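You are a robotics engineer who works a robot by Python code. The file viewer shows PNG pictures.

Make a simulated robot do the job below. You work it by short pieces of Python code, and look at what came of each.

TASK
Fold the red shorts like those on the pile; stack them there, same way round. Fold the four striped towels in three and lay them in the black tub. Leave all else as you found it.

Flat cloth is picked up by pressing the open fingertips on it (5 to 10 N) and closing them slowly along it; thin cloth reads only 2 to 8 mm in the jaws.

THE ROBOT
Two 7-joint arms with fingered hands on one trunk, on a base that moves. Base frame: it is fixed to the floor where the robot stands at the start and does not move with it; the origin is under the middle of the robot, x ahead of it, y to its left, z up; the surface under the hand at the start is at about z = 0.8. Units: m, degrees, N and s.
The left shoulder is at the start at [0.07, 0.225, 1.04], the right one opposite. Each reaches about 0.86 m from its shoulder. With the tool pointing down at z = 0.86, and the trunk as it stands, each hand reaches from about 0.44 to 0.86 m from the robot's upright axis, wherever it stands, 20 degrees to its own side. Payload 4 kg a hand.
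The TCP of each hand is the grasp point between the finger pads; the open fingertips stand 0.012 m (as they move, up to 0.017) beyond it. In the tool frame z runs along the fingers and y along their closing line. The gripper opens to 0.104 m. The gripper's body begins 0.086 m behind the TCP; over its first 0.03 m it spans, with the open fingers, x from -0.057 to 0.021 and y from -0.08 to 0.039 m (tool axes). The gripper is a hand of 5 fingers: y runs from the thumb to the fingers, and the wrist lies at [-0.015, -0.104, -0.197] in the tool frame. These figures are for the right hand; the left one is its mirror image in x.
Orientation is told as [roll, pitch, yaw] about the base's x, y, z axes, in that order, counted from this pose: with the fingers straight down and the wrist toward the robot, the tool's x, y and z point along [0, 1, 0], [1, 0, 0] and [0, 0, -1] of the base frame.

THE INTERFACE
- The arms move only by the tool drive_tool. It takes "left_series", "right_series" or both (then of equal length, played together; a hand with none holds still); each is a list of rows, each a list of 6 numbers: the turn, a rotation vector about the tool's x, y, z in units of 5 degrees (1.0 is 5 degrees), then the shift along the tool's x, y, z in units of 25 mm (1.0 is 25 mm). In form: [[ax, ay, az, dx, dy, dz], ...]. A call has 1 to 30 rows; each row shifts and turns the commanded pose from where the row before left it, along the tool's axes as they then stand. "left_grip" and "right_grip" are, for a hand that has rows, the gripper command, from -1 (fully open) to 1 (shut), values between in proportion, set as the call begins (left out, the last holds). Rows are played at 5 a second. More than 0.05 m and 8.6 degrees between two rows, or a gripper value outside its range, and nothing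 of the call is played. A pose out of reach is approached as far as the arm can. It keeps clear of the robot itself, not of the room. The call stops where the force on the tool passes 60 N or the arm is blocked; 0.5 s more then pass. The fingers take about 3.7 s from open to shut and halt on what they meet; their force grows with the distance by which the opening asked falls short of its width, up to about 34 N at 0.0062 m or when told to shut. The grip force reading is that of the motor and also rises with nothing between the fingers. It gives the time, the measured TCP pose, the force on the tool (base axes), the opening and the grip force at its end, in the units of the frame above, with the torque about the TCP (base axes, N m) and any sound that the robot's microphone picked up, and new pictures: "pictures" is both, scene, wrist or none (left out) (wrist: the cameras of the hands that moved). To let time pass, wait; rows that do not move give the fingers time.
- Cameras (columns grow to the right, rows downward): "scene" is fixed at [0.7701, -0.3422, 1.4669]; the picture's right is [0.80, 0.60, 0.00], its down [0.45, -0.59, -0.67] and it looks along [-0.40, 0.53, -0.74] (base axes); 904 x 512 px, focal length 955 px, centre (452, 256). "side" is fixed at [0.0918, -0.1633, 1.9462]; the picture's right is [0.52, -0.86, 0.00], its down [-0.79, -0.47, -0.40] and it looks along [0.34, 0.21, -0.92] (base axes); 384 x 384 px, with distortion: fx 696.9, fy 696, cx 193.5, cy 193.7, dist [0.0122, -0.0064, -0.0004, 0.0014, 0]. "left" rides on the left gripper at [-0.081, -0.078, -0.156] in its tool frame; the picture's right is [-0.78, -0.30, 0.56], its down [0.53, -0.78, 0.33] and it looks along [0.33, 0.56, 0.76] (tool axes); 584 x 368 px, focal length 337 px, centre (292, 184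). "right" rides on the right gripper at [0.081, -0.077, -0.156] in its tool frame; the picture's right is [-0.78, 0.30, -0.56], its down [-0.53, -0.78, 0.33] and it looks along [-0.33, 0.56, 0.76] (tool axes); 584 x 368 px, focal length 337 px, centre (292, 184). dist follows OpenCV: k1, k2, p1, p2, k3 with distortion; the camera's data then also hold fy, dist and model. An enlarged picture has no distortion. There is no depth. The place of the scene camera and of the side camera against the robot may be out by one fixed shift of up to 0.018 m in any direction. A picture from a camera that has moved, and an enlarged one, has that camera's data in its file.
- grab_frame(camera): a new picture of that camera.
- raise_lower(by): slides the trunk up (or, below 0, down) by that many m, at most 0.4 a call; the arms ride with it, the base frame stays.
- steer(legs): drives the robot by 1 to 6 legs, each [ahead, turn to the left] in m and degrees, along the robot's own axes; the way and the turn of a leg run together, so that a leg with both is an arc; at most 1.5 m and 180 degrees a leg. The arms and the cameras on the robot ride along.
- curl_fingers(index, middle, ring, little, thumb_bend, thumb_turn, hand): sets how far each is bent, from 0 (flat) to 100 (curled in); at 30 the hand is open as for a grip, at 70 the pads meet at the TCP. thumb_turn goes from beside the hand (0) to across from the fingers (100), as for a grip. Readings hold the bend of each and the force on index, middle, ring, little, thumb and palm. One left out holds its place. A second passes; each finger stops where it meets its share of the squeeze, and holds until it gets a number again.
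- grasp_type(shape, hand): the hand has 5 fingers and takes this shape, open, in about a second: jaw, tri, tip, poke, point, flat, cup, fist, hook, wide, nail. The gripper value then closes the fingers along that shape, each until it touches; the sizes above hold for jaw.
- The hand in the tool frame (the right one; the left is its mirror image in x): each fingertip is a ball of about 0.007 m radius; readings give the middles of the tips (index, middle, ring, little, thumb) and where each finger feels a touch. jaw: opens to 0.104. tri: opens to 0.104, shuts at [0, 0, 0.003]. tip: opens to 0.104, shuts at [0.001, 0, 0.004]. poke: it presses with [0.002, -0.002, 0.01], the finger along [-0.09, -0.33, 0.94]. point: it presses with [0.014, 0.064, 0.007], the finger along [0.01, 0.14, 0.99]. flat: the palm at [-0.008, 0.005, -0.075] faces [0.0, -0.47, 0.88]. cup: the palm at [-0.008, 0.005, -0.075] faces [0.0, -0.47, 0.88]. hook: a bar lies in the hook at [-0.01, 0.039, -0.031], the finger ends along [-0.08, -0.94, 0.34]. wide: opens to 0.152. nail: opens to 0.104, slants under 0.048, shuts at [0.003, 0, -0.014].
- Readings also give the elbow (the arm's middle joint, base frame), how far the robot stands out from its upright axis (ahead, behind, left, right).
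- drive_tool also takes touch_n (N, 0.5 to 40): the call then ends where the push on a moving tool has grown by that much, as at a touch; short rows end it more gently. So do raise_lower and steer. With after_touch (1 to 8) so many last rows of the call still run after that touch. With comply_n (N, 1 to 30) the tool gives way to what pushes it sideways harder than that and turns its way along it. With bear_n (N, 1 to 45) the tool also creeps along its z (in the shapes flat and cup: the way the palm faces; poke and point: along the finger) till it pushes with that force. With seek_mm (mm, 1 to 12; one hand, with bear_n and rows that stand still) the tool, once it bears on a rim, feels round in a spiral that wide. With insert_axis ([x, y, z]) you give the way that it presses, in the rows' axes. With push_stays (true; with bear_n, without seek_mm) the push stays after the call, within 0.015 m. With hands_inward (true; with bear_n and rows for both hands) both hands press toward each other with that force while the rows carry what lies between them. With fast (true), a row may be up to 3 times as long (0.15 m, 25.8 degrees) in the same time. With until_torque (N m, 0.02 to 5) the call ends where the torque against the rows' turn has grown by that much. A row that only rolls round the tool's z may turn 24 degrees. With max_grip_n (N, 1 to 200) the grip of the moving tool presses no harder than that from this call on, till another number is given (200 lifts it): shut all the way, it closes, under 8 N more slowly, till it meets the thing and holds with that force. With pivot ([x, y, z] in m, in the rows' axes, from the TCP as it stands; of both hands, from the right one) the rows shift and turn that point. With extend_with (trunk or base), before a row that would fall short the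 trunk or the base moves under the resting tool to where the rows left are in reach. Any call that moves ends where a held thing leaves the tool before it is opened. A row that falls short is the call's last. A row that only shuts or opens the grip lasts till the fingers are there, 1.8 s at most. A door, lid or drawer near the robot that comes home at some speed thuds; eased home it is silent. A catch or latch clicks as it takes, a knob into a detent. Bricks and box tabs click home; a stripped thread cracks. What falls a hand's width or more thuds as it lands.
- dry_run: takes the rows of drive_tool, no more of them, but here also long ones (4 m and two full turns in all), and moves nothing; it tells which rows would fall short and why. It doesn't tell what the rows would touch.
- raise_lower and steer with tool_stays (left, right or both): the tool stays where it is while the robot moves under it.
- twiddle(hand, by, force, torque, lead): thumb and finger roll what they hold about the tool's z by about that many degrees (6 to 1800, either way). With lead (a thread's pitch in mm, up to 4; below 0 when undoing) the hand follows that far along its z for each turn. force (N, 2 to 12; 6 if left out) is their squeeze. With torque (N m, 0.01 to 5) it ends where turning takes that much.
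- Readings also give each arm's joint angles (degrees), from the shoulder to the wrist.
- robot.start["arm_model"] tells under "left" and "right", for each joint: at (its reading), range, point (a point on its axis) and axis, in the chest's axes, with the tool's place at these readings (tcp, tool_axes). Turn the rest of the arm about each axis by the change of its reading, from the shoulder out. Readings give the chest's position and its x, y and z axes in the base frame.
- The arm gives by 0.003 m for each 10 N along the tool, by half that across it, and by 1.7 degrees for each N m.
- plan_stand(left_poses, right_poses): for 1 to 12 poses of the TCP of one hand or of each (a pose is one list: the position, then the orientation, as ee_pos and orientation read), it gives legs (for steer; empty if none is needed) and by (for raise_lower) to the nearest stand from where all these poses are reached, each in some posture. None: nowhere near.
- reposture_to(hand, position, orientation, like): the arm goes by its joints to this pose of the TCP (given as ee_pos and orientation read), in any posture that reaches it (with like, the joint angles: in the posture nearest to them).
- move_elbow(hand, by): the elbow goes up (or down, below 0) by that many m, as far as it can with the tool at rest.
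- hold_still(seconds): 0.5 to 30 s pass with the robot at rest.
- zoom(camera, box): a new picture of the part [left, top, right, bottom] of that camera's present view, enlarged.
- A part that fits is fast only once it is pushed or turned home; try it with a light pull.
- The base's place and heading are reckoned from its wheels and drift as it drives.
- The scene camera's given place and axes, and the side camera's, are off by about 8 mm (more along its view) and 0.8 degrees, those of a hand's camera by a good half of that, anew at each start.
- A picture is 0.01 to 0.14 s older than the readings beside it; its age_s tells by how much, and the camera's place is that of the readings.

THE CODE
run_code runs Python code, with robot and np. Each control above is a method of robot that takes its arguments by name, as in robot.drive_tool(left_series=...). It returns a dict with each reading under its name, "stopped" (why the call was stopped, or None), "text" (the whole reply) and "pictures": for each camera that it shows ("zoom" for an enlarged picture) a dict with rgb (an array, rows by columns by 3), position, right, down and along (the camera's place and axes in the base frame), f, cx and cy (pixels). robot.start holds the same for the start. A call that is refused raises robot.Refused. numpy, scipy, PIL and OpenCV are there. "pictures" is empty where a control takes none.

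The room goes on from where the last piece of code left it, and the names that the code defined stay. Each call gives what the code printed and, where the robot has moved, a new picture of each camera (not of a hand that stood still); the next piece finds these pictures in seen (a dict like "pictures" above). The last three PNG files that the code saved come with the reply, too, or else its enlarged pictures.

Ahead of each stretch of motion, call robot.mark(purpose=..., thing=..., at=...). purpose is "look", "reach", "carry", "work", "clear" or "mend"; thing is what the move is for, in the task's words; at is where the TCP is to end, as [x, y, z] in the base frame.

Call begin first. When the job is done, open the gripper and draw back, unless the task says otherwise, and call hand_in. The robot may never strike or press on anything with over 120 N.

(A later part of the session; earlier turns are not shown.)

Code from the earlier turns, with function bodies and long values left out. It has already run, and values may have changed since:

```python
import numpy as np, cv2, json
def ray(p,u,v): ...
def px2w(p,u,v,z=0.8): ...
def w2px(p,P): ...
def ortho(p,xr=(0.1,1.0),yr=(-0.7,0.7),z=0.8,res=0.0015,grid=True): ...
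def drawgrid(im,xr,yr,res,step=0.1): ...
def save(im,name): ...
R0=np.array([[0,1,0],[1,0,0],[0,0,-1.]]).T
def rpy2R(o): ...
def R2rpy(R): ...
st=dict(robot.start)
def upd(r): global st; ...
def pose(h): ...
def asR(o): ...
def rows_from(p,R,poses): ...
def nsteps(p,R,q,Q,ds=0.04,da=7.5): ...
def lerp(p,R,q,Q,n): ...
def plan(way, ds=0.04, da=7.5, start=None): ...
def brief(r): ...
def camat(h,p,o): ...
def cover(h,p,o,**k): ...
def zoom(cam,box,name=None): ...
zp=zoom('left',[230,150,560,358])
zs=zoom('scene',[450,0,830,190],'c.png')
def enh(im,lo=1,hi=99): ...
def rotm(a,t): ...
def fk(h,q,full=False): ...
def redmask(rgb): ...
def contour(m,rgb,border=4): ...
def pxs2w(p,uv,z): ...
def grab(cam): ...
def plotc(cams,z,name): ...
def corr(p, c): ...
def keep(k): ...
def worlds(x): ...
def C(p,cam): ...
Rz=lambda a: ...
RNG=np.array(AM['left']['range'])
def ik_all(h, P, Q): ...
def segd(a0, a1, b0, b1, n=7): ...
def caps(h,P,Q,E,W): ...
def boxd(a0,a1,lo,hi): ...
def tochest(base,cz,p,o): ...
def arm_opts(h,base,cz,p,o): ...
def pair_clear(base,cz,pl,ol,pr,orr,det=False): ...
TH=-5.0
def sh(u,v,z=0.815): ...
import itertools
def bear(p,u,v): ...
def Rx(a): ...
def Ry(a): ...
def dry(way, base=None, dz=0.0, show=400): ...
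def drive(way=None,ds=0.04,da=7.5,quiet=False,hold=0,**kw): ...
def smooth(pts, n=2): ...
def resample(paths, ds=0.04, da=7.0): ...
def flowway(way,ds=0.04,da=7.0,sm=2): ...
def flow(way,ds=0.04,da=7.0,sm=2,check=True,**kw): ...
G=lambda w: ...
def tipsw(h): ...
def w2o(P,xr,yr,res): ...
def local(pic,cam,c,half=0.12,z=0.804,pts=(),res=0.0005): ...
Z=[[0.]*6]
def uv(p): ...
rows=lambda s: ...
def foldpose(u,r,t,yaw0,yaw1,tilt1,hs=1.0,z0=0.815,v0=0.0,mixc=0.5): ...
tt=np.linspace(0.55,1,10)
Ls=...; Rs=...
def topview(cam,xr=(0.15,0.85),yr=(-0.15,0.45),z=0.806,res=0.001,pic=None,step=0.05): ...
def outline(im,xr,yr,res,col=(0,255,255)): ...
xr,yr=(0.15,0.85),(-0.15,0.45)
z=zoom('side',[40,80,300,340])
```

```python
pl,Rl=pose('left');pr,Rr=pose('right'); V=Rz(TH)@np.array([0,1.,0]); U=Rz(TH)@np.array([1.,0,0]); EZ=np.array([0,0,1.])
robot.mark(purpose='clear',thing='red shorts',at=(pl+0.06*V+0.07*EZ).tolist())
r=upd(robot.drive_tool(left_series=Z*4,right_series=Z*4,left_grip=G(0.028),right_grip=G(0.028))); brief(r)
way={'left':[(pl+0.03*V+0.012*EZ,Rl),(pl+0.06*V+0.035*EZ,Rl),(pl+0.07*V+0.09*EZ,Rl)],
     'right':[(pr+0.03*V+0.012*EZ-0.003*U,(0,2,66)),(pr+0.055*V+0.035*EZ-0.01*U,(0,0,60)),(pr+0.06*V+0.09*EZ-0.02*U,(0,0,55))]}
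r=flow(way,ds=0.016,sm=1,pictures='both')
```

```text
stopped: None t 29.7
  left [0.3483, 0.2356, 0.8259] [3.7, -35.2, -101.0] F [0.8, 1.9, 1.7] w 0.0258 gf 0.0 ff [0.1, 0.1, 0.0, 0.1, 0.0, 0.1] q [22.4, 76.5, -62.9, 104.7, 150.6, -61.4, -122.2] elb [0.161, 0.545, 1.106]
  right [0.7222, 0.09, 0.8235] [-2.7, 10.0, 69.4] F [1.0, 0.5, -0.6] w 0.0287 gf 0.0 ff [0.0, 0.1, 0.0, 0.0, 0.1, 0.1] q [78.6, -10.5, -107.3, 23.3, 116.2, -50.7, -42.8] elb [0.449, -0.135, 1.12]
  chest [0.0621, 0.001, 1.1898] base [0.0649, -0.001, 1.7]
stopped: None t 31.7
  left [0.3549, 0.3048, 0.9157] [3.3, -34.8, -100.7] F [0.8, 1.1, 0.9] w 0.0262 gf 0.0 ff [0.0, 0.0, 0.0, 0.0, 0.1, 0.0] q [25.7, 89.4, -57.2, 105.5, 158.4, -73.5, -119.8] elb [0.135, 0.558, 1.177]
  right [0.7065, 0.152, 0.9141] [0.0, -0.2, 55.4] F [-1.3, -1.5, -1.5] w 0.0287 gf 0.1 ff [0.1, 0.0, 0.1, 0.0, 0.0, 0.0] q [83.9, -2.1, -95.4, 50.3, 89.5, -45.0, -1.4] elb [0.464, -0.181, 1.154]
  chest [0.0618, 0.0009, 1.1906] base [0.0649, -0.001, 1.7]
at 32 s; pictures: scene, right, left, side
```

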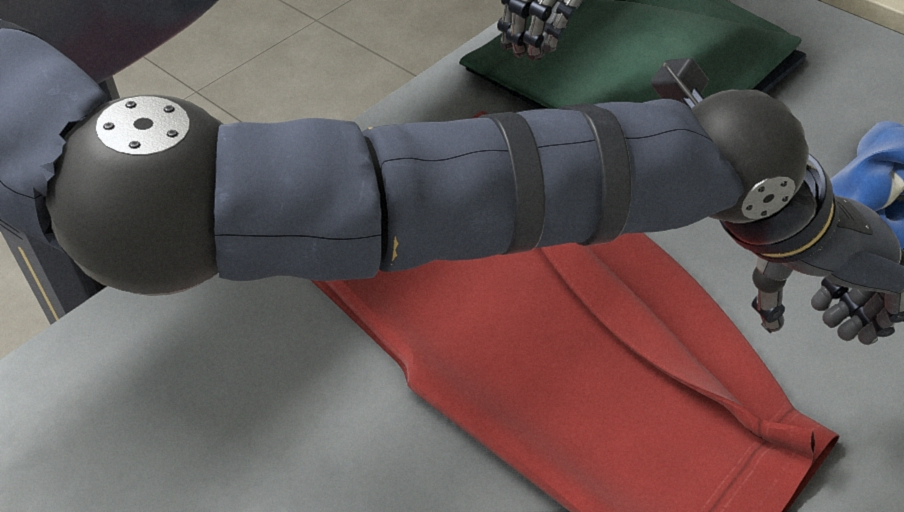

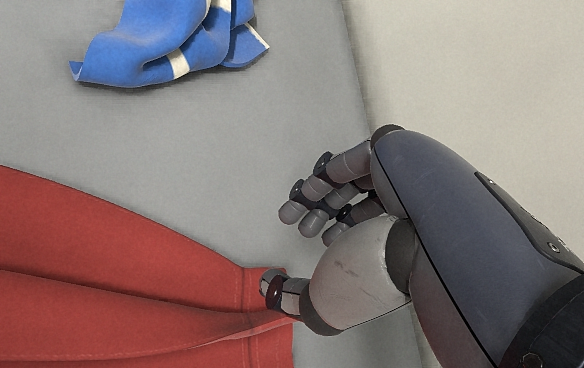

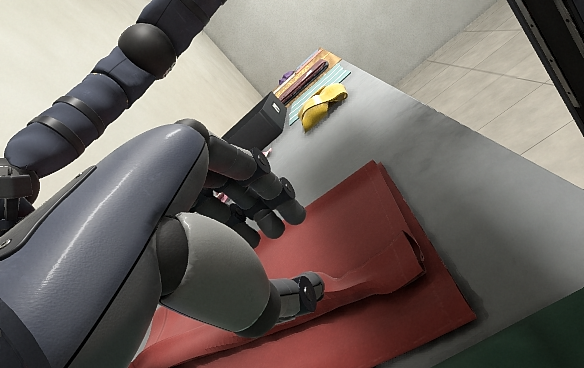

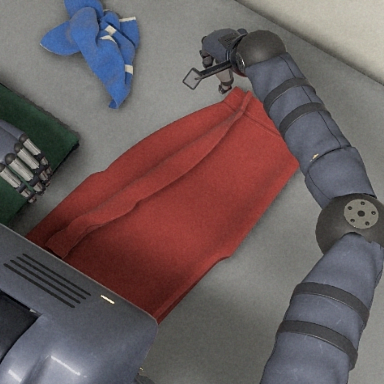

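```python
save(np.hstack([outline(topview(c,z=0.81),xr,yr,0.001) for c in ('side','scene')]),'a.png')
z=zoom('scene',[520,220,880,512]); save(enh(z['rgb']),'b.png')
z=zoom('left',[130,150,490,368]); save(cv2.resize(enh(z['rgb']),None,fx=2,fy=2,interpolation=cv2.INTER_CUBIC),'c.png')
```

```text
at 32 s; pictures: a.png, b.png, c.png
```

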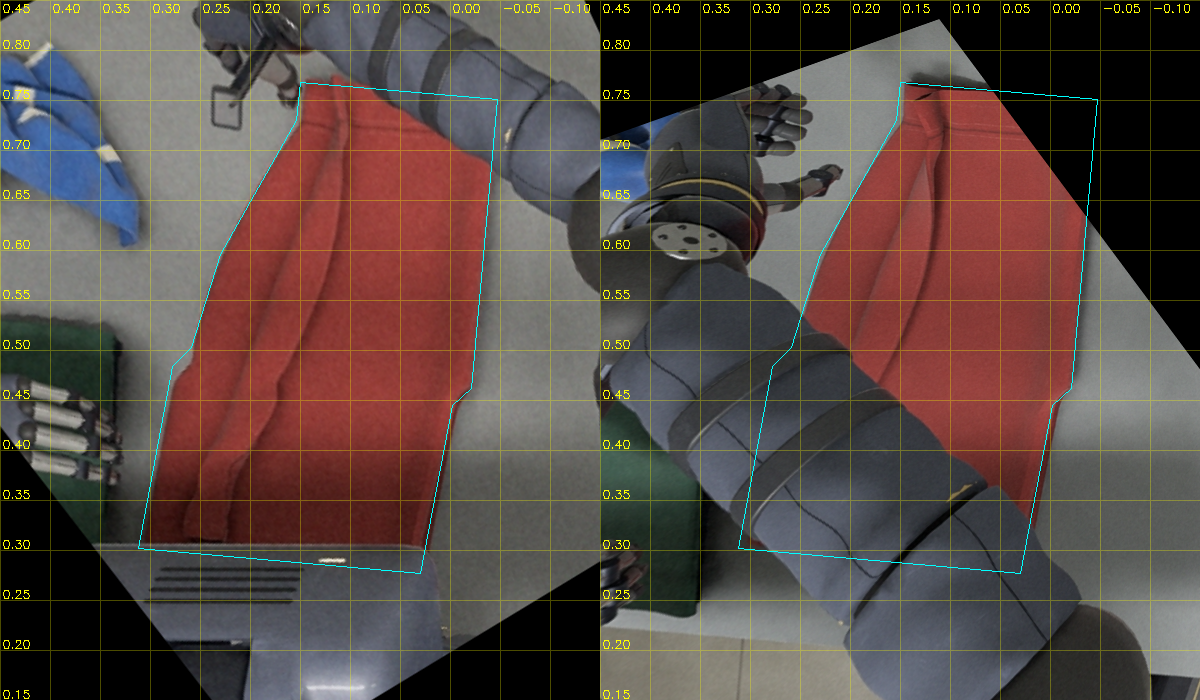

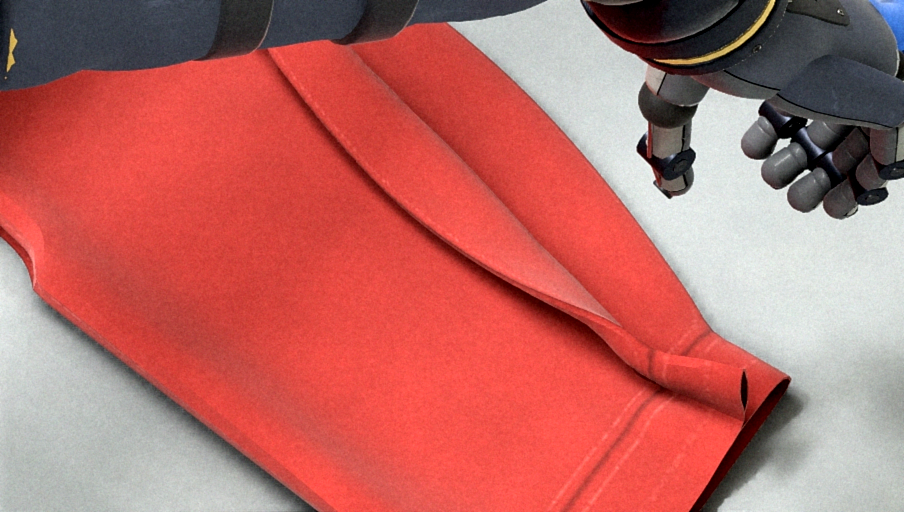

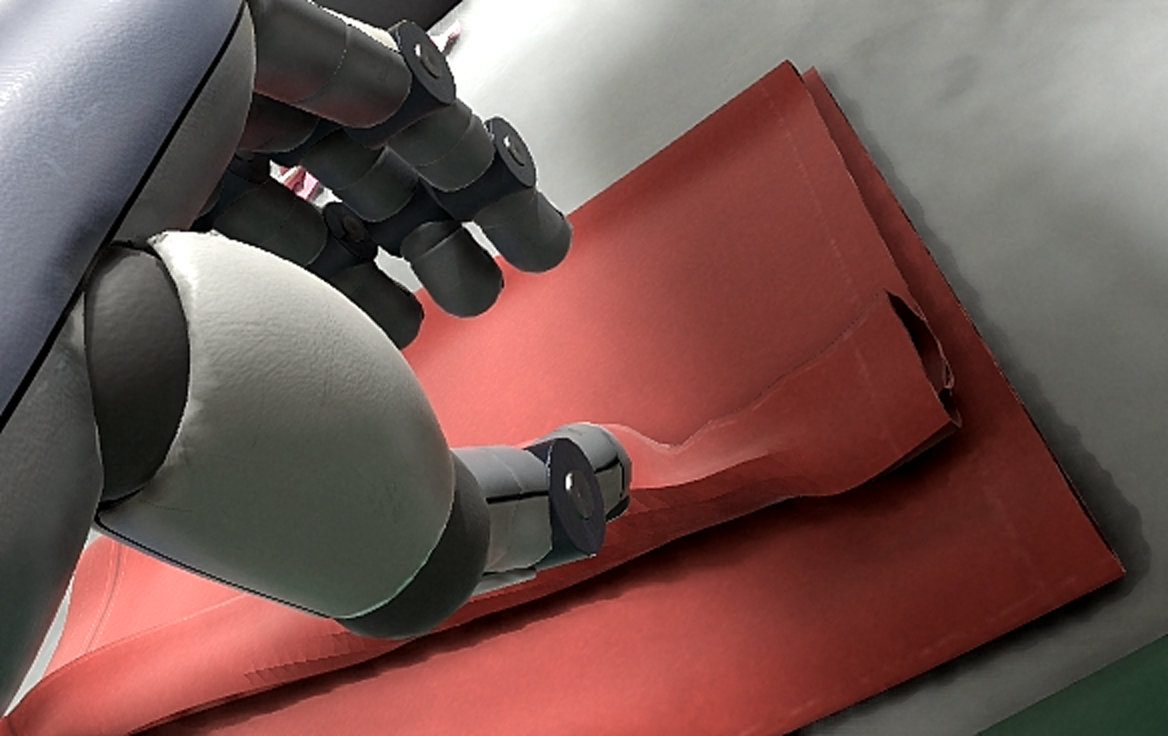

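```python
robot.mark(purpose='mend',thing='red shorts, turned-back seam strip',at=sh(0.085,0.30,0.823).tolist())
way={'left':[(sh(0.08,0.18,0.885),(0,0,-98)),(sh(0.08,0.178,0.8215),(0,0,-98))],
     'right':[(sh(0.29,0.115,0.885),(0,0,68)),(sh(0.29,0.11,0.8215),(0,0,70))]}
r=flow(way,ds=0.03)
way={'left':[(sh(0.08,0.295,0.8215),(0,0,-98)),(sh(0.08,0.31,0.835),(0,0,-98)),(sh(0.09,0.32,0.89),(0,0,-95))],
     'right':[(sh(0.29,0.255,0.8215),(0,0,70)),(sh(0.29,0.27,0.835),(0,0,70)),(sh(0.29,0.27,0.89),(0,0,65))]}
r=flow(way,ds=0.014,sm=0,pictures='both')
```

```text
stopped: None t 33.6
  left [0.3692, 0.1651, 0.8215] [-0.1, -0.4, -97.9] F [0.6, -0.8, -2.1] w 0.0262 gf 0.1 ff [0.1, 0.0, 0.0, 0.1, 0.1, 0.0] q [35.9, 63.6, -64.6, 126.4, 85.8, -56.7, -50.1] elb [0.22, 0.518, 1.063]
  right [0.5723, 0.0802, 0.8213] [0.2, 0.4, 69.7] F [1.3, -0.3, -1.1] w 0.0287 gf 0.0 ff [0.0, 0.0, 0.0, 0.1, 0.0, 0.0] q [77.4, 18.6, -103.3, 87.7, 74.2, -36.0, 6.8] elb [0.451, -0.3, 1.116]
  chest [0.0623, 0.0012, 1.1902] base [0.0649, -0.001, 1.7]
stopped: None t 37.2
  left [0.3911, 0.3058, 0.8911] [-0.1, 0.2, -95.1] F [0.1, 0.8, -1.4] w 0.0274 gf 0.0 ff [0.0, 0.0, 0.1, 0.0, 0.0, 0.0] q [36.7, 85.1, -54.0, 119.8, 114.2, -63.2, -74.7] elb [0.152, 0.556, 1.162]
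  right [0.5853, 0.2377, 0.8914] [-0.3, -0.3, 65.3] F [1.7, 0.0, -0.5] w 0.0285 gf 0.1 ff [0.0, 0.0, 0.0, 0.0, 0.0, 0.0] q [77.4, -6.4, -91.3, 66.2, 70.4, -48.5, 12.8] elb [0.454, -0.157, 1.119]
  chest [0.062, 0.0009, 1.1902] base [0.0649, -0.001, 1.7]
at 37 s; pictures: scene, right, left, side
```

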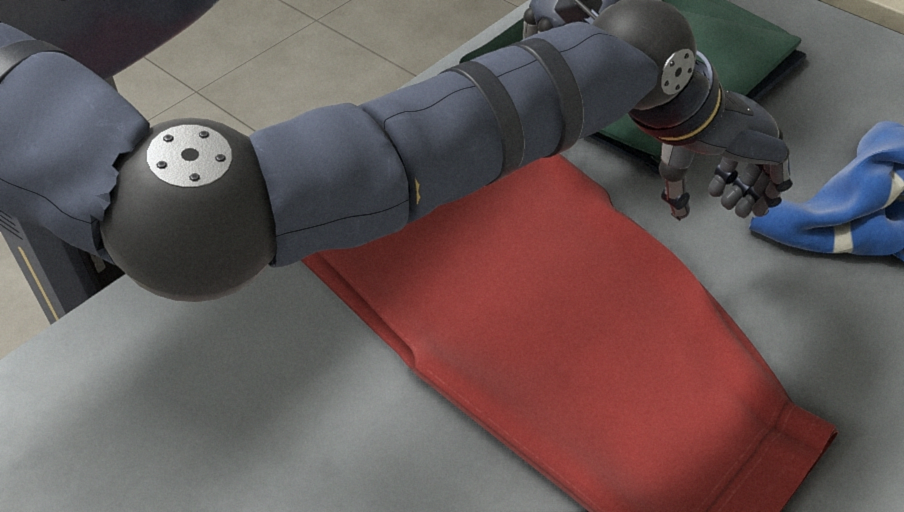

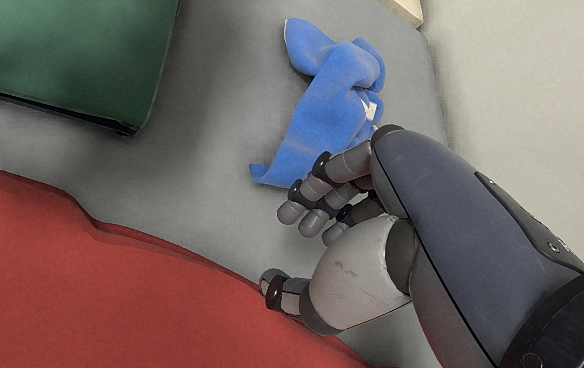

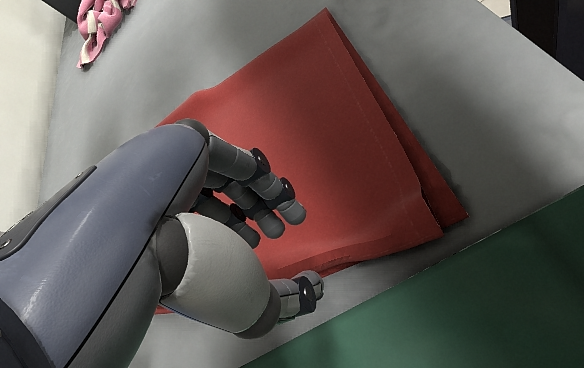

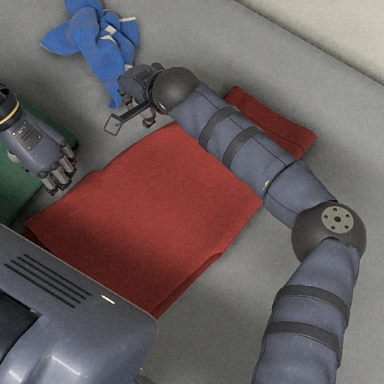

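```python
save(np.hstack([outline(topview(c,z=0.808),xr,yr,0.001) for c in ('side','scene')]),'a.png')
z=zoom('left',[150,0,500,320]); save(cv2.resize(enh(z['rgb']),None,fx=2,fy=2,interpolation=cv2.INTER_CUBIC),'b.png')
def tri(obs):
    A=np.zeros((3,3));b=np.zeros(3)
    for p,u,v in obs:
        o,d=ray(p,u,v); M=np.eye(3)-np.outer(d,d); A+=M; b+=M@o
    P=np.linalg.solve(A,b)
    return P,[round(float(np.linalg.norm(w2px(p,P)[0]-[u,v])),1) for p,u,v in obs]
zpc=C(zp,'left'); zsc=C(zs,'scene')
print('far right',tri([(zpc,851/2,347/2),(zsc,503,382)]))
print('far left',tri([(zpc,450/2,42/2),(zsc,833,91)]))
for n,(u,v) in dict(waistL=(254,477),hemtop=(236,281),hembot=(235,250)).items(): print(n,px2w(zpc,u/2,v/2,0.835 if n=='waistL' else 0.825))
print('waistR',px2w(zsc,24,146,0.835))
z=zoom('scene',[620,330,880,512]); save(enh(z['rgb']),'c.png')
```

```text
far right (array([0.506, 0.328, 0.826]), [0.5, 1.2])
far left (array([0.532, 0.601, 0.825]), [1.3, 3.6])
waistL [0.263 0.528 0.835]
hemtop [0.336 0.625 0.825]
hembot [0.35  0.639 0.825]
waistR [0.256 0.331 0.835]
at 37 s; pictures: a.png, b.png, c.png
```

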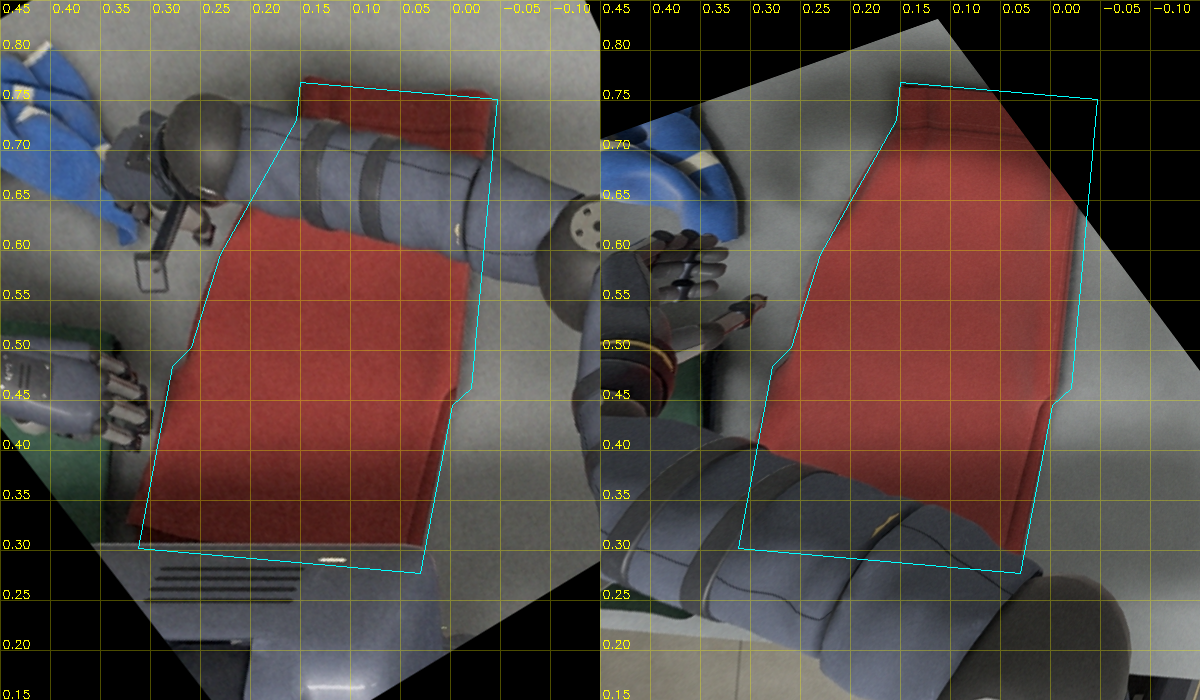

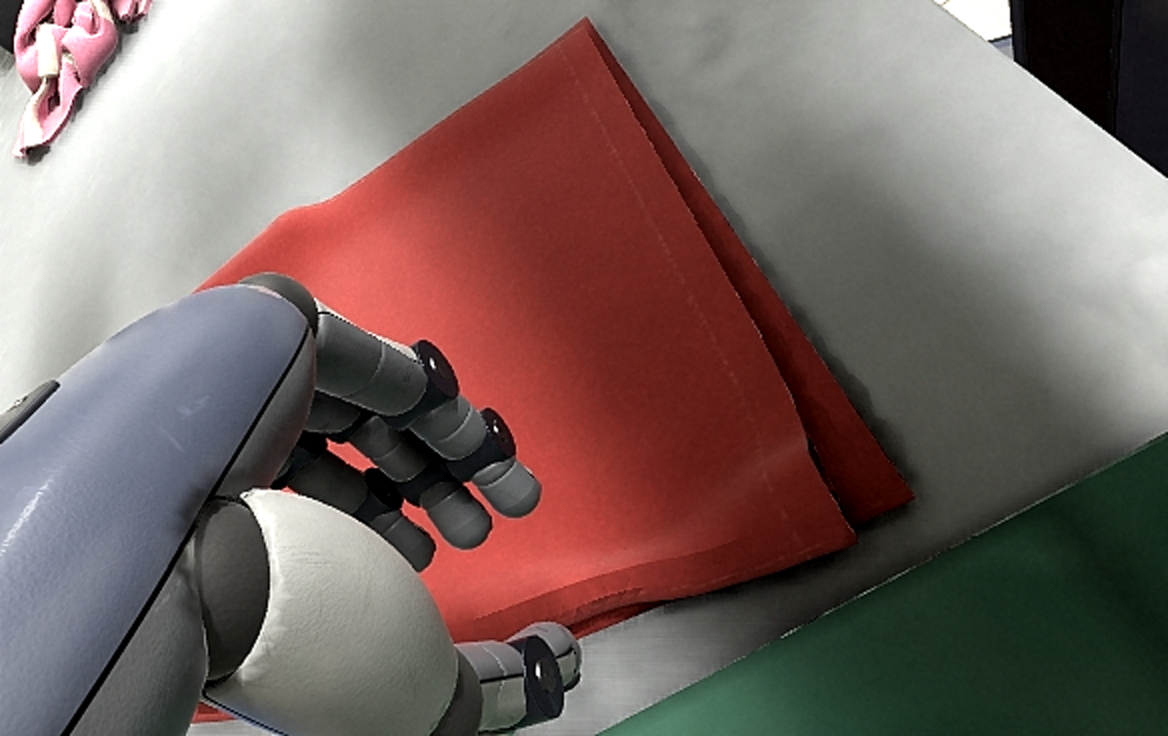

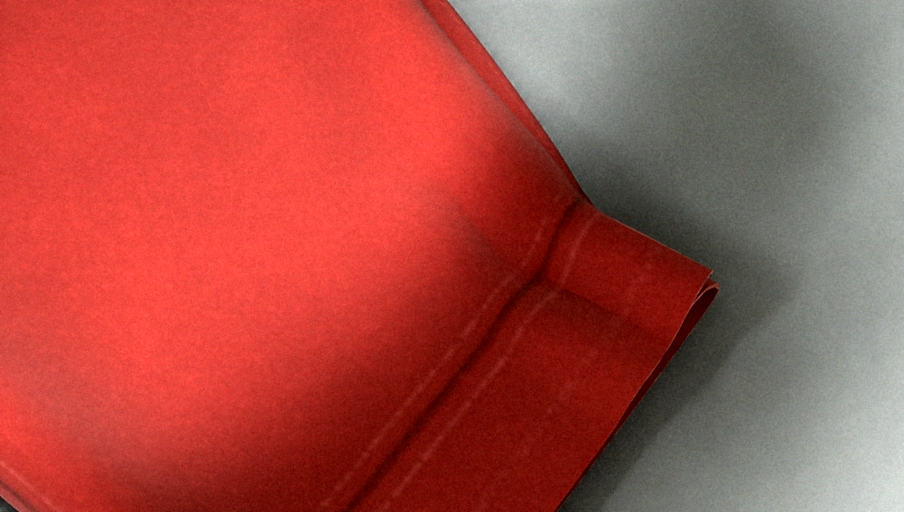

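```python
TP=-4.0; F=np.array([0.514,0.324,0])
def pf(u,v,z): return F+Rz(TP)@np.array([u,v,0])+[0,0,z]
def hand_ori(h,head,toe=22,pitch=0,roll=0):
    s=1 if h=='left' else -1
    return Rz(head)@Ry(pitch)@Rx(-s*roll)@Rz(-s*toe)@R0
def arc_end(b,ahead,turn):
    th=np.radians(b[2]); t=np.radians(turn); c=ahead*(np.sinc(t/2/np.pi))
    return (b[0]+c*np.cos(th+t/2),b[1]+c*np.sin(th+t/2),b[2]+turn)
b0=st['robot x, y, heading']
print('grip',pair_clear(b0,1.19,sh(0.462,0.165,0.813),hand_ori('left',TH,24),sh(0.462,0.04,0.813),hand_ori('right',TH,24)))
def keys(p0,p1,p2): return [(-0.22,1.31,p0),(-0.10,1.17,(p0+p1)/2),(0.0,1.08,p1),(-0.12,0.98,(p1+p2)/2),(-0.24,0.86,p2),(-0.30,0.86,p2)]
res_=[]
for ah,tu,cz,pit in itertools.product([-0.08,-0.14,-0.2],[20,30,40,50],[1.19,1.28],[(-20,-20,-20),(-35,-35,-10)]):
    b=arc_end(b0,ah,tu); cs=[]
    for u,z,p in keys(*pit):
        cs.append(pair_clear(b,cz,pf(u,0.16,z),hand_ori('left',TP,24,p),pf(u,0.035,z),hand_ori('right',TP,24,p)))
    res_.append((round(float(min(cs)),3),ah,tu,cz,pit,np.round(cs,3)))
res_.sort(key=lambda r:-r[0])
for r_ in res_[:25]: print(r_)
```

```text
grip -0.019654212819203466
(-0.02, -0.08, 40, 1.19, (-35, -35, -10), array([-0.02, -0.02, -0.02, -0.02, -0.02, -0.02]))
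(-0.02, -0.08, 40, 1.28, (-35, -35, -10), array([-0.02, -0.02, -0.02, -0.02, -0.02, -0.02]))
(-0.02, -0.08, 50, 1.19, (-35, -35, -10), array([-0.02, -0.02, -0.02, -0.02, -0.02, -0.02]))
(-0.02, -0.08, 50, 1.28, (-35, -35, -10), array([-0.02, -0.02, -0.02, -0.02, -0.02, -0.02]))
(-0.02, -0.14, 40, 1.19, (-35, -35, -10), array([-0.02, -0.02, -0.02, -0.02, -0.02, -0.02]))
(-1.0, -0.08, 20, 1.19, (-20, -20, -20), array([-1.  , -0.02, -0.02, -0.02, -1.  , -1.  ]))
(-1.0, -0.08, 20, 1.19, (-35, -35, -10), array([-1.  , -0.02, -0.02, -0.02, -1.  , -1.  ]))
(-1.0, -0.08, 20, 1.28, (-20, -20, -20), array([-1.  , -0.02, -0.02, -0.02, -1.  , -1.  ]))
(-1.0, -0.08, 20, 1.28, (-35, -35, -10), array([-1.  , -0.02, -0.02, -0.02, -1.  , -1.  ]))
(-1.0, -0.08, 30, 1.19, (-20, -20, -20), array([-0.02, -0.02, -0.02, -0.02, -1.  , -1.  ]))
(-1.0, -0.08, 30, 1.19, (-35, -35, -10), array([-1.  , -0.02, -0.02, -0.02, -0.02, -1.  ]))
(-1.0, -0.08, 30, 1.28, (-20, -20, -20), array([-0.02, -0.02, -0.02, -0.02, -1.  , -1.  ]))
(-1.0, -0.08, 30, 1.28, (-35, -35, -10), array([-1.  , -0.02, -0.02, -0.02, -0.02, -1.  ]))
(-1.0, -0.08, 40, 1.19, (-20, -20, -20), array([-0.02, -0.02, -0.02, -0.02, -0.02, -1.  ]))
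(-1.0, -0.08, 40, 1.28, (-20, -20, -20), array([-0.02, -0.02, -0.02, -0.02, -0.02, -1.  ]))
(-1.0, -0.08, 50, 1.19, (-20, -20, -20), array([-0.02, -0.02, -1.  , -0.02, -0.02, -0.02]))
(-1.0, -0.08, 50, 1.28, (-20, -20, -20), array([-0.02, -0.02, -1.  , -0.02, -0.02, -0.02]))
(-1.0, -0.14, 20, 1.19, (-20, -20, -20), array([-1.  , -0.02, -0.02, -0.02, -1.  , -1.  ]))
(-1.0, -0.14, 20, 1.19, (-35, -35, -10), array([-1.  , -0.02, -0.02, -0.02, -1.  , -1.  ]))
(-1.0, -0.14, 20, 1.28, (-20, -20, -20), array([-1.  , -0.02, -0.02, -0.02, -1.  , -1.  ]))
(-1.0, -0.14, 20, 1.28, (-35, -35, -10), array([-1.  , -0.02, -0.02, -0.02, -1.  , -1.  ]))
(-1.0, -0.14, 30, 1.19, (-20, -20, -20), array([-0.02, -0.02, -0.02, -0.02, -0.02, -1.  ]))
(-1.0, -0.14, 30, 1.19, (-35, -35, -10), array([-1.  , -0.02, -0.02, -0.02, -0.02, -1.  ]))
(-1.0, -0.14, 30, 1.28, (-20, -20, -20), array([-0.02, -0.02, -0.02, -0.02, -1.  , -1.  ]))
(-1.0, -0.14, 30, 1.28, (-35, -35, -10), array([-0.02, -0.02, -0.02, -0.02, -0.02, -1.  ]))
at 37 s; pictures: none, as the robot has not moved
```

```python
TOE,ROLL=29,3
print('grip',pair_clear(b0,1.19,sh(0.462,0.165,0.813),hand_ori('left',TH,TOE,0,ROLL),sh(0.462,0.04,0.813),hand_ori('right',TH,TOE,0,ROLL)))
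def margin(h,b,cz,p,o):
    A=arm_opts(h,b,cz,p,o)
    if A is None: return -1
    q=A[0]; jm=np.minimum(q-RNG[:,0],RNG[:,1]-q).min(1)
    return float(np.max(np.minimum(jm/300,A[3])))
res_=[]
for ah,tu,cz,pit in itertools.product([-0.08,-0.12,-0.16],[25,32,40,48],[1.19,1.26],[(-20,-20,-20),(-30,-30,-10),(-25,-35,-25)]):
    b=arc_end(b0,ah,tu); cs=[];ms=[]
    for u,z,p in keys(*pit):
        L=(pf(u,0.16,z),hand_ori('left',TP,TOE,p,ROLL));R_=(pf(u,0.035,z),hand_ori('right',TP,TOE,p,ROLL))
        cs.append(pair_clear(b,cz,*L,*R_)); ms.append(min(margin('left',b,cz,*L),margin('right',b,cz,*R_)))
    res_.append((round(float(min(ms)),3),ah,tu,cz,pit,np.round(cs,3),np.round(ms,3)))
res_.sort(key=lambda r:-r[0])
for r_ in res_[:12]: print(r_)
```

```text
grip 0.015250390221285812
(0.026, -0.08, 48, 1.26, (-30, -30, -10), array([0.015, 0.015, 0.015, 0.015, 0.015, 0.015]), array([0.026, 0.062, 0.042, 0.073, 0.054, 0.036]))
(0.021, -0.08, 48, 1.19, (-30, -30, -10), array([0.015, 0.015, 0.015, 0.015, 0.015, 0.015]), array([0.021, 0.059, 0.057, 0.07 , 0.058, 0.036]))
(0.016, -0.08, 40, 1.26, (-30, -30, -10), array([0.015, 0.015, 0.015, 0.015, 0.015, 0.015]), array([0.016, 0.054, 0.081, 0.065, 0.038, 0.02 ]))
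(0.013, -0.08, 48, 1.26, (-25, -35, -25), array([0.015, 0.015, 0.015, 0.015, 0.015, 0.015]), array([0.028, 0.062, 0.068, 0.056, 0.03 , 0.013]))
(0.012, -0.08, 40, 1.19, (-30, -30, -10), array([0.014, 0.015, 0.015, 0.015, 0.015, 0.015]), array([0.012, 0.051, 0.081, 0.064, 0.045, 0.022]))
(0.011, -0.12, 32, 1.19, (-30, -30, -10), array([0.013, 0.015, 0.015, 0.015, 0.015, 0.015]), array([0.011, 0.053, 0.073, 0.06 , 0.034, 0.013]))
(0.01, -0.12, 40, 1.19, (-25, -35, -25), array([0.015, 0.015, 0.015, 0.015, 0.015, 0.015]), array([0.023, 0.059, 0.073, 0.06 , 0.032, 0.01 ]))
(0.008, -0.12, 32, 1.26, (-30, -30, -10), array([0.015, 0.015, 0.015, 0.015, 0.015, 0.011]), array([0.018, 0.056, 0.072, 0.056, 0.026, 0.008]))
(0.007, -0.12, 40, 1.26, (-25, -35, -25), array([0.015, 0.015, 0.015, 0.015, 0.015, 0.009]), array([0.03 , 0.062, 0.054, 0.062, 0.027, 0.007]))
(0.006, -0.08, 40, 1.19, (-20, -20, -20), array([0.015, 0.015, 0.015, 0.015, 0.015, 0.015]), array([0.018, 0.059, 0.086, 0.064, 0.029, 0.006]))
(0.006, -0.08, 40, 1.26, (-20, -20, -20), array([0.015, 0.015, 0.015, 0.015, 0.015, 0.007]), array([0.024, 0.065, 0.087, 0.065, 0.027, 0.006]))
(0.006, -0.08, 48, 1.19, (-25, -35, -25), array([0.015, 0.015, 0.015, 0.015, 0.015, 0.015]), array([0.025, 0.059, 0.072, 0.059, 0.027, 0.006]))
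at 37 s; pictures: none, as the robot has not moved
```

```python
OL=hand_ori('left',TH,TOE,0,ROLL); OR=hand_ori('right',TH,TOE,0,ROLL)
robot.mark(purpose='reach',thing='red shorts, waistband',at=sh(0.462,0.165,0.815).tolist())
way={'left':[(sh(0.28,0.29,0.92),(0,0,-60)),(sh(0.45,0.18,0.89),OL),(sh(0.462,0.165,0.845),OL)],
     'right':[(sh(0.40,0.08,0.92),(0,0,40)),(sh(0.46,0.035,0.89),OR),(sh(0.462,0.04,0.845),OR)]}
w=flowway(way); print([round(float(pair_clear(b0,1.19,*l,*r)),3) for l,r in zip(w['left'],w['right'])])
r=flow(way,left_grip=G(0.038),right_grip=G(0.038),pictures='both')
save(np.hstack([local(r['pictures'][h],h,pose(h)[0],z=0.812,pts=np.vstack([tipsw('left'),tipsw('right')]),half=0.14) for h in ('left','right')]),'a.png')
```

```text
[0.062, 0.071, 0.079, 0.086, 0.092, 0.096, 0.098, 0.099, 0.089, 0.06, 0.033, 0.015]
stopped: None t 40.7
  left [0.7499, 0.1204, 0.8452] [-2.6, -1.6, -34.1] F [-0.2, 0.7, 1.6] w 0.0365 gf 0.1 ff [0.0, 0.0, 0.0, 0.0, 0.1, 0.1] q [60.8, 23.0, -62.3, 62.6, 64.3, -51.8, -3.6] elb [0.398, 0.348, 1.048]
  right [0.7381, -0.0057, 0.8431] [2.8, -1.0, 23.9] F [0.6, 0.7, -1.2] w 0.0374 gf 0.1 ff [0.1, 0.0, 0.1, 0.0, 0.0, 0.0] q [73.5, 18.5, -90.1, 67.6, 56.4, -45.6, 39.2] elb [0.447, -0.299, 1.1]
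  chest [0.0621, 0.0008, 1.1909] base [0.0649, -0.001, 1.7]
at 41 s; pictures: scene, right, left, side, a.png
```

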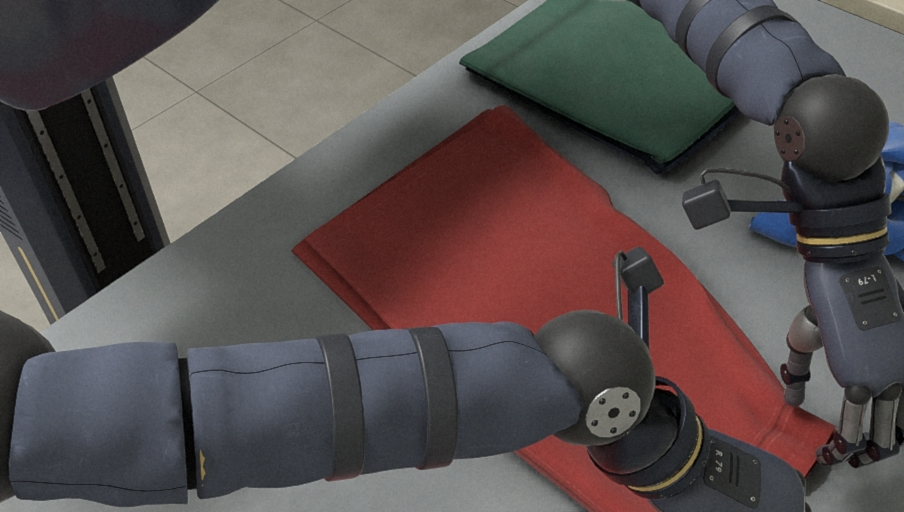

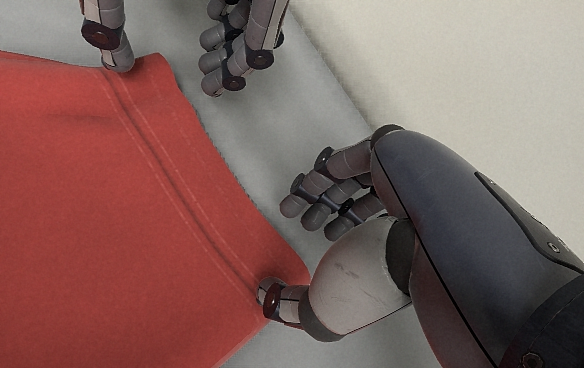

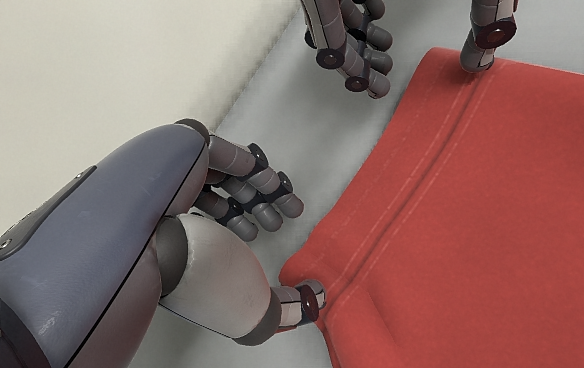

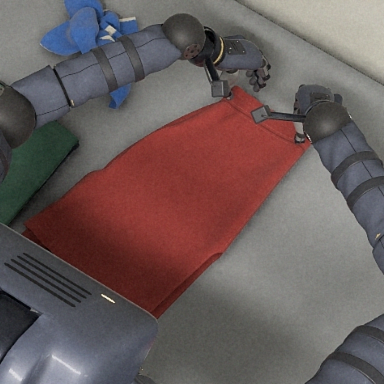

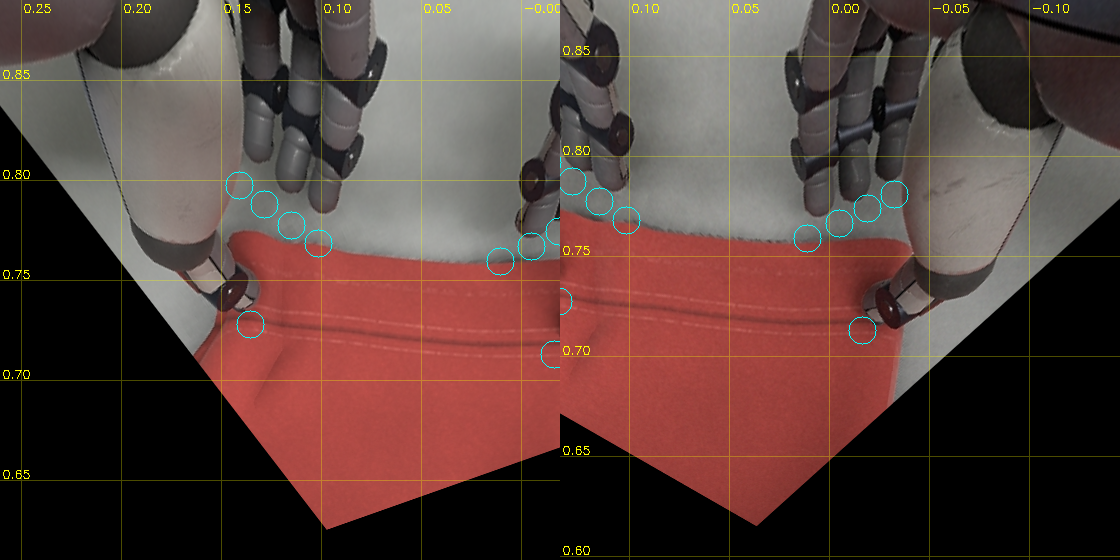

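```python
def press(tg,n=7,hold=5,**kw):
    return drive({h:[v] for h,v in tg.items()},ds=0.014,hold=hold,bear_n=n,**kw)
def close(still,n=7,frac=0.85,**kw):
    # still: {hand:'thumb'|'fingers'|None} which side stays put
    w=max(st[h+'_width'] for h in still); k=int(np.ceil(w/0.0056)); a={}
    for h,s in still.items():
        d={'thumb':-1,'fingers':1,None:0}[s]*st[h+'_width']/2*frac/k
        a[h+'_series']=[[0,0,0,0,d/0.025,0]]*k+Z*3; a[h+'_grip']=1
    r=upd(robot.drive_tool(**a,bear_n=n,**kw)); brief(r); return r
robot.mark(purpose='reach',thing='red shorts, waistband',at=sh(0.447,0.168,0.813).tolist())
r=press({'left':(sh(0.461,0.161,0.819),OL),'right':(sh(0.461,0.041,0.819),OR)})
r=close({'left':'thumb','right':'thumb'},pictures='both')
a=zoom('left',[180,130,400,340]);b=zoom('right',[190,130,410,340]); save(np.hstack([a['rgb'],b['rgb']]),'a.png')
save(enh(zoom('scene',[700,350,904,512])['rgb']),'b.png')
```

```text
stopped: None t 42.4
  left [0.7473, 0.1149, 0.8171] [-2.5, -1.6, -33.6] F [0.2, 0.4, 5.0] w 0.0376 gf 0.0 ff [0.0, 0.1, 0.0, 0.0, 0.0, 0.1] q [58.7, 21.3, -62.7, 59.9, 62.9, -48.9, -4.1] elb [0.396, 0.339, 1.036]
  right [0.7367, -0.0034, 0.8164] [2.8, -1.5, 24.0] F [1.7, -1.9, 7.6] w 0.037 gf 0.0 ff [0.1, 0.1, 0.0, 0.0, 0.0, 0.1] q [70.6, 17.1, -90.2, 64.8, 54.2, -42.7, 39.2] elb [0.443, -0.292, 1.084]
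  chest [0.0607, 0.0005, 1.1909] base [0.0649, -0.001, 1.7]
stopped: None t 44.9
  left [0.7345, 0.1216, 0.8176] [-2.6, -2.0, -33.7] F [1.3, -3.1, 8.4] w 0.0 gf 34.3 ff [0.0, 0.1, 0.1, 0.0, 0.0, 0.0] q [57.1, 24.4, -62.5, 65.1, 61.9, -49.1, -1.9] elb [0.386, 0.355, 1.031]
  right [0.7228, -0.0089, 0.815] [2.9, -1.8, 24.0] F [0.6, 0.8, 0.8] w 0.0 gf 34.1 ff [0.0, 0.0, 0.0, 0.0, 0.1, 0.0] q [69.9, 19.9, -90.1, 70.1, 51.1, -43.6, 42.6] elb [0.439, -0.307, 1.082]
  chest [0.0611, 0.0006, 1.1909] base [0.0649, -0.001, 1.7]
at 46 s; pictures: scene, right, left, side, a.png, b.png
```

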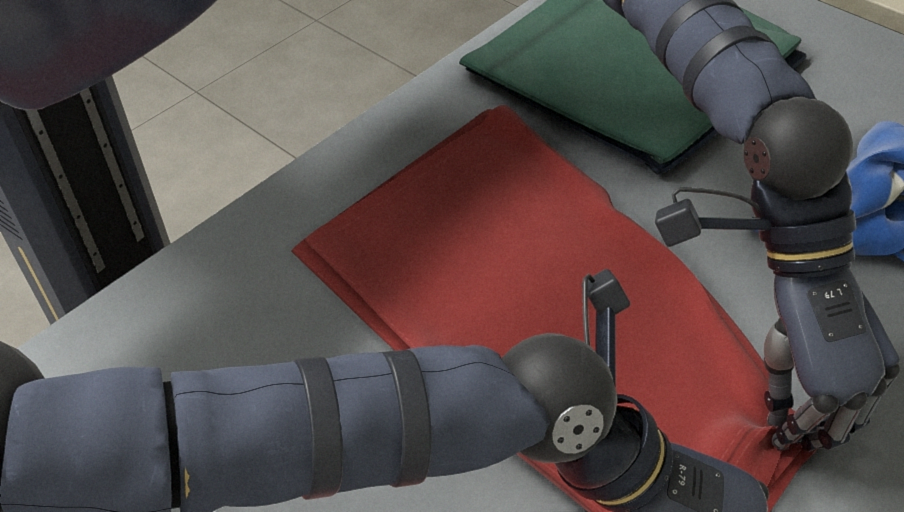

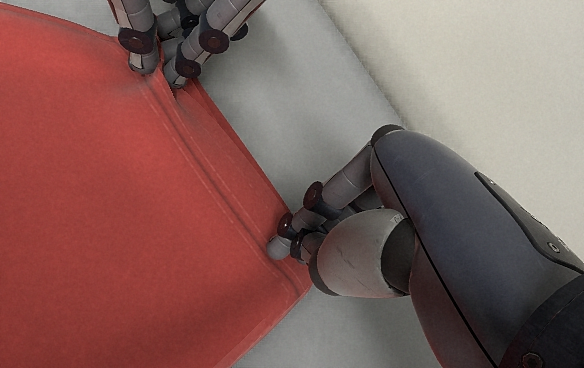

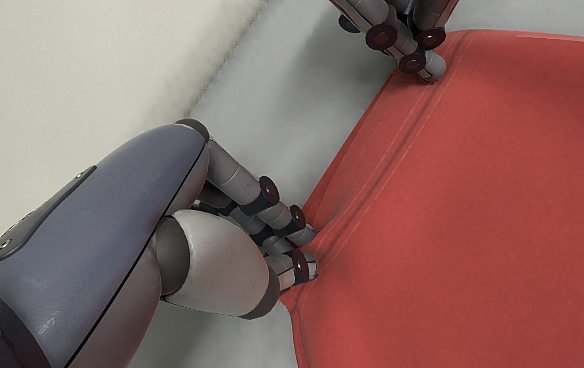

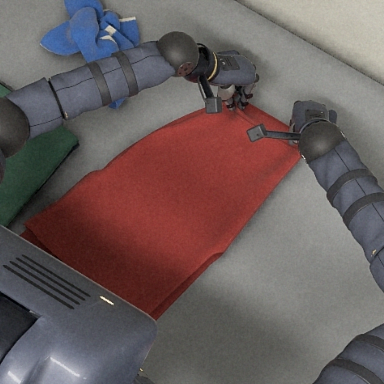

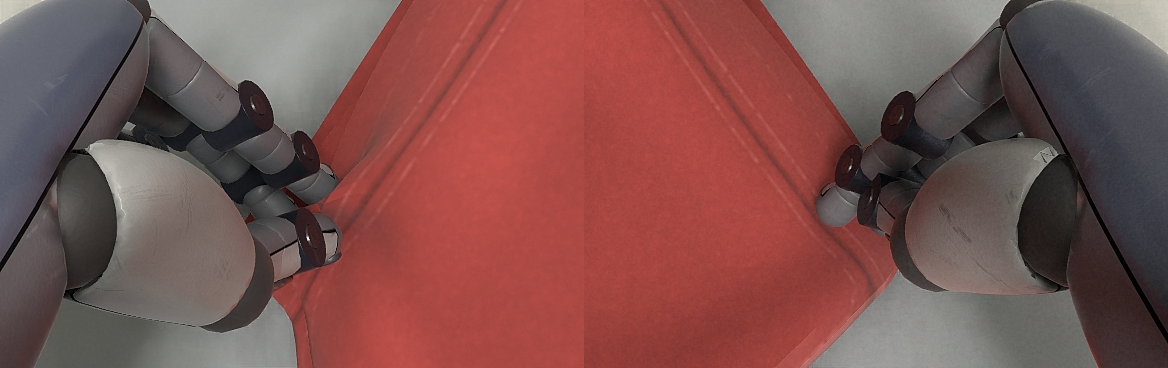

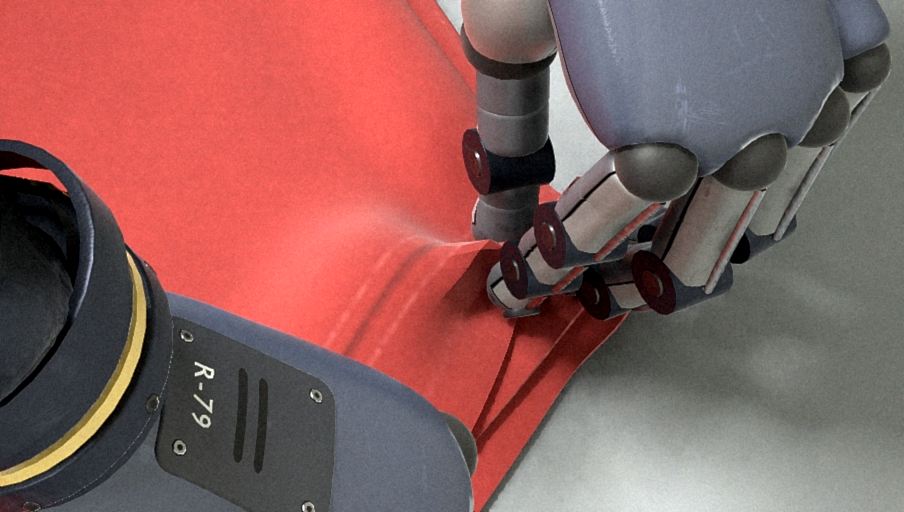

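```python
for h in ('left','right'): print(h,st[h+'_fingertips'],st[h+'_bend'],'\n',tipsw(h))
print(r['text'])
a=zoom('left',[330,0,500,110]);b=zoom('right',[90,0,260,110]); save(np.hstack([enh(a['rgb']),enh(b['rgb'])]),'a.png')
```

```text
left [[-0.007, 0.0051, 0.0048], [0.0111, 0.0029, 0.0057], [0.0279, 0.0019, 0.0018], [0.0425, 0.002, -0.0117], [-0.0017, -0.0105, 0.0034]] [67.0, 70.0, 71.0, 72.0, 68.0, 100.0] 
 [[0.735 0.113 0.813]
 [0.743 0.129 0.812]
 [0.752 0.144 0.815]
 [0.76  0.156 0.827]
 [0.725 0.126 0.814]]
right [[0.0062, -0.0024, 0.002], [-0.0147, 0.0036, 0.0031], [-0.0267, 0.0002, 0.0012], [-0.0431, 0.0025, -0.0122], [-0.0035, 0.0074, -0.0022]] [72.0, 71.0, 72.0, 72.0, 73.0, 100.0] 
 [[ 0.718 -0.004  0.813]
 [ 0.732 -0.021  0.811]
 [ 0.734 -0.033  0.812]
 [ 0.743 -0.048  0.825]
 [ 0.731 -0.009  0.817]]
time_s: 44.9
left_ee_pos: [0.7345, 0.1216, 0.8176]
left_orientation: [-2.6, -2.0, -33.7]
left_ft_force: [1.3, -3.1, 8.4]
left_mean force: [1.41, -3.36, 8.46]
left_ft_torque: [0.4, 0.1, -0.03]
left_width: 0.0
left_finger_force: 34.3
left_shape: jaw
left_bend: [67.0, 70.0, 71.0, 72.0, 68.0, 100.0]
left_finger forces: [0.0, 0.1, 0.1, 0.0, 0.0, 0.0]
left_fingertips: [[-0.007, 0.0051, 0.0048], [0.0111, 0.0029, 0.0057], [0.0279, 0.0019, 0.0018], [0.0425, 0.002, -0.0117], [-0.0017, -0.0105, 0.0034]]
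left_joint angles: [57.1, 24.4, -62.5, 65.1, 61.9, -49.1, -1.9]
left_elbow: [0.386, 0.355, 1.031]
right_ee_pos: [0.7228, -0.0089, 0.815]
right_orientation: [2.9, -1.8, 24.0]
right_ft_force: [0.6, 0.8, 0.8]
right_mean force: [1.08, 0.19, 4.97]
right_ft_torque: [0.56, 0.05, 0.11]
right_width: 0.0
right_finger_force: 34.1
right_shape: jaw
right_bend: [72.0, 71.0, 72.0, 72.0, 73.0, 100.0]
right_finger forces: [0.0, 0.0, 0.0, 0.0, 0.1, 0.0]
right_fingertips: [[0.0062, -0.0024, 0.002], [-0.0147, 0.0036, 0.0031], [-0.0267, 0.0002, 0.0012], [-0.0431, 0.0025, -0.0122], [-0.0035, 0.0074, -0.0022]]
right_joint angles: [69.9, 19.9, -90.1, 70.1, 51.1, -43.6, 42.6]
right_elbow: [0.439, -0.307, 1.082]
left joints allow a turn about the tool's z of: [50.0, -110.0]
right joints allow a turn about the tool's z of: [90.0, -70.0]
trunk travel left (down, up): [-0.685, 0.255]
robot x, y, heading: [0.0649, -0.001, 1.7]
stands out: [0.73, 0.27, 0.42, 0.39]
chest position: [0.0611, 0.0006, 1.1909]
chest axes: [[0.9996, 0.0282, 0.0009], [-0.0282, 0.9996, 0.0], [-0.0009, -0.0001, 1.0]]
at 48 s; pictures: a.png
```

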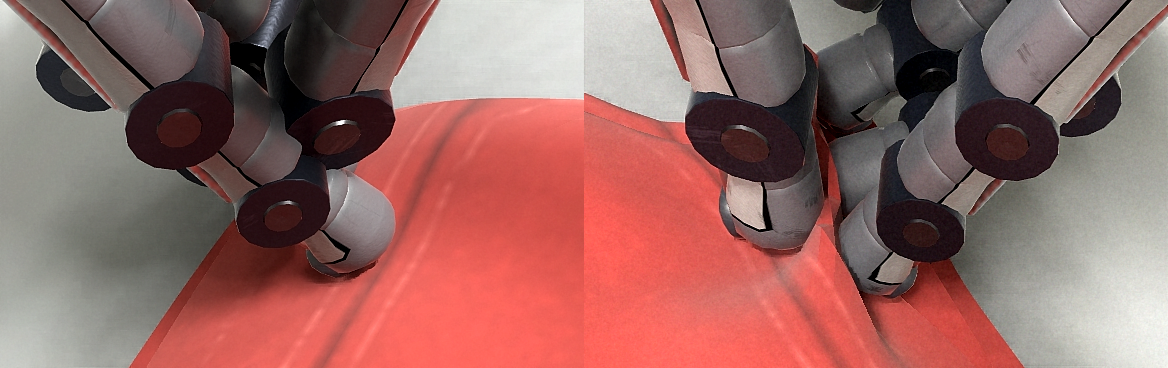

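```python
def tilt(R,deg): return R@rotm([1,0,0],np.radians(deg))   # +deg lowers the finger side
print((tilt(OL,5)@np.array([0,0.03,0]))[2])
robot.mark(purpose='mend',thing='red shorts, waistband',at=sh(0.457,0.155,0.835).tolist())
pl,Rl=pose('left');pr,Rr=pose('right')
wl=[(pl+Rl[:,1]*0.0028*i+EZ*0.0006*i,Rl) for i in range(1,8)]+[(sh(0.458,0.156,0.828),tilt(OL,3)),(sh(0.457,0.155,0.838),tilt(OL,5))]
wr=[(pr+Rr[:,1]*0.0028*i+EZ*0.0012*i,Rr) for i in range(1,8)]+[(sh(0.458,0.046,0.830),tilt(OR,3)),(sh(0.457,0.047,0.838),tilt(OR,5))]
print([round(float(pair_clear(b0,1.19,*l,*r)),3) for l,r in zip(wl,wr)])
for toe in (29,33,36):
    print(toe,pair_clear(b0,1.19,sh(0.457,0.155,0.838),tilt(hand_ori('left',TH,toe,0,3),5),sh(0.457,0.047,0.838),tilt(hand_ori('right',TH,toe,0,3),5)))
```

```text
-0.0018527962677110958
[0.02, 0.017, 0.015, 0.012, 0.009, 0.006, 0.004, -0.007, -0.015]
29 -0.014552658297251587
33 -0.0010764807871864804
36 0.009245150545319741
at 48 s; pictures: none, as the robot has not moved
```

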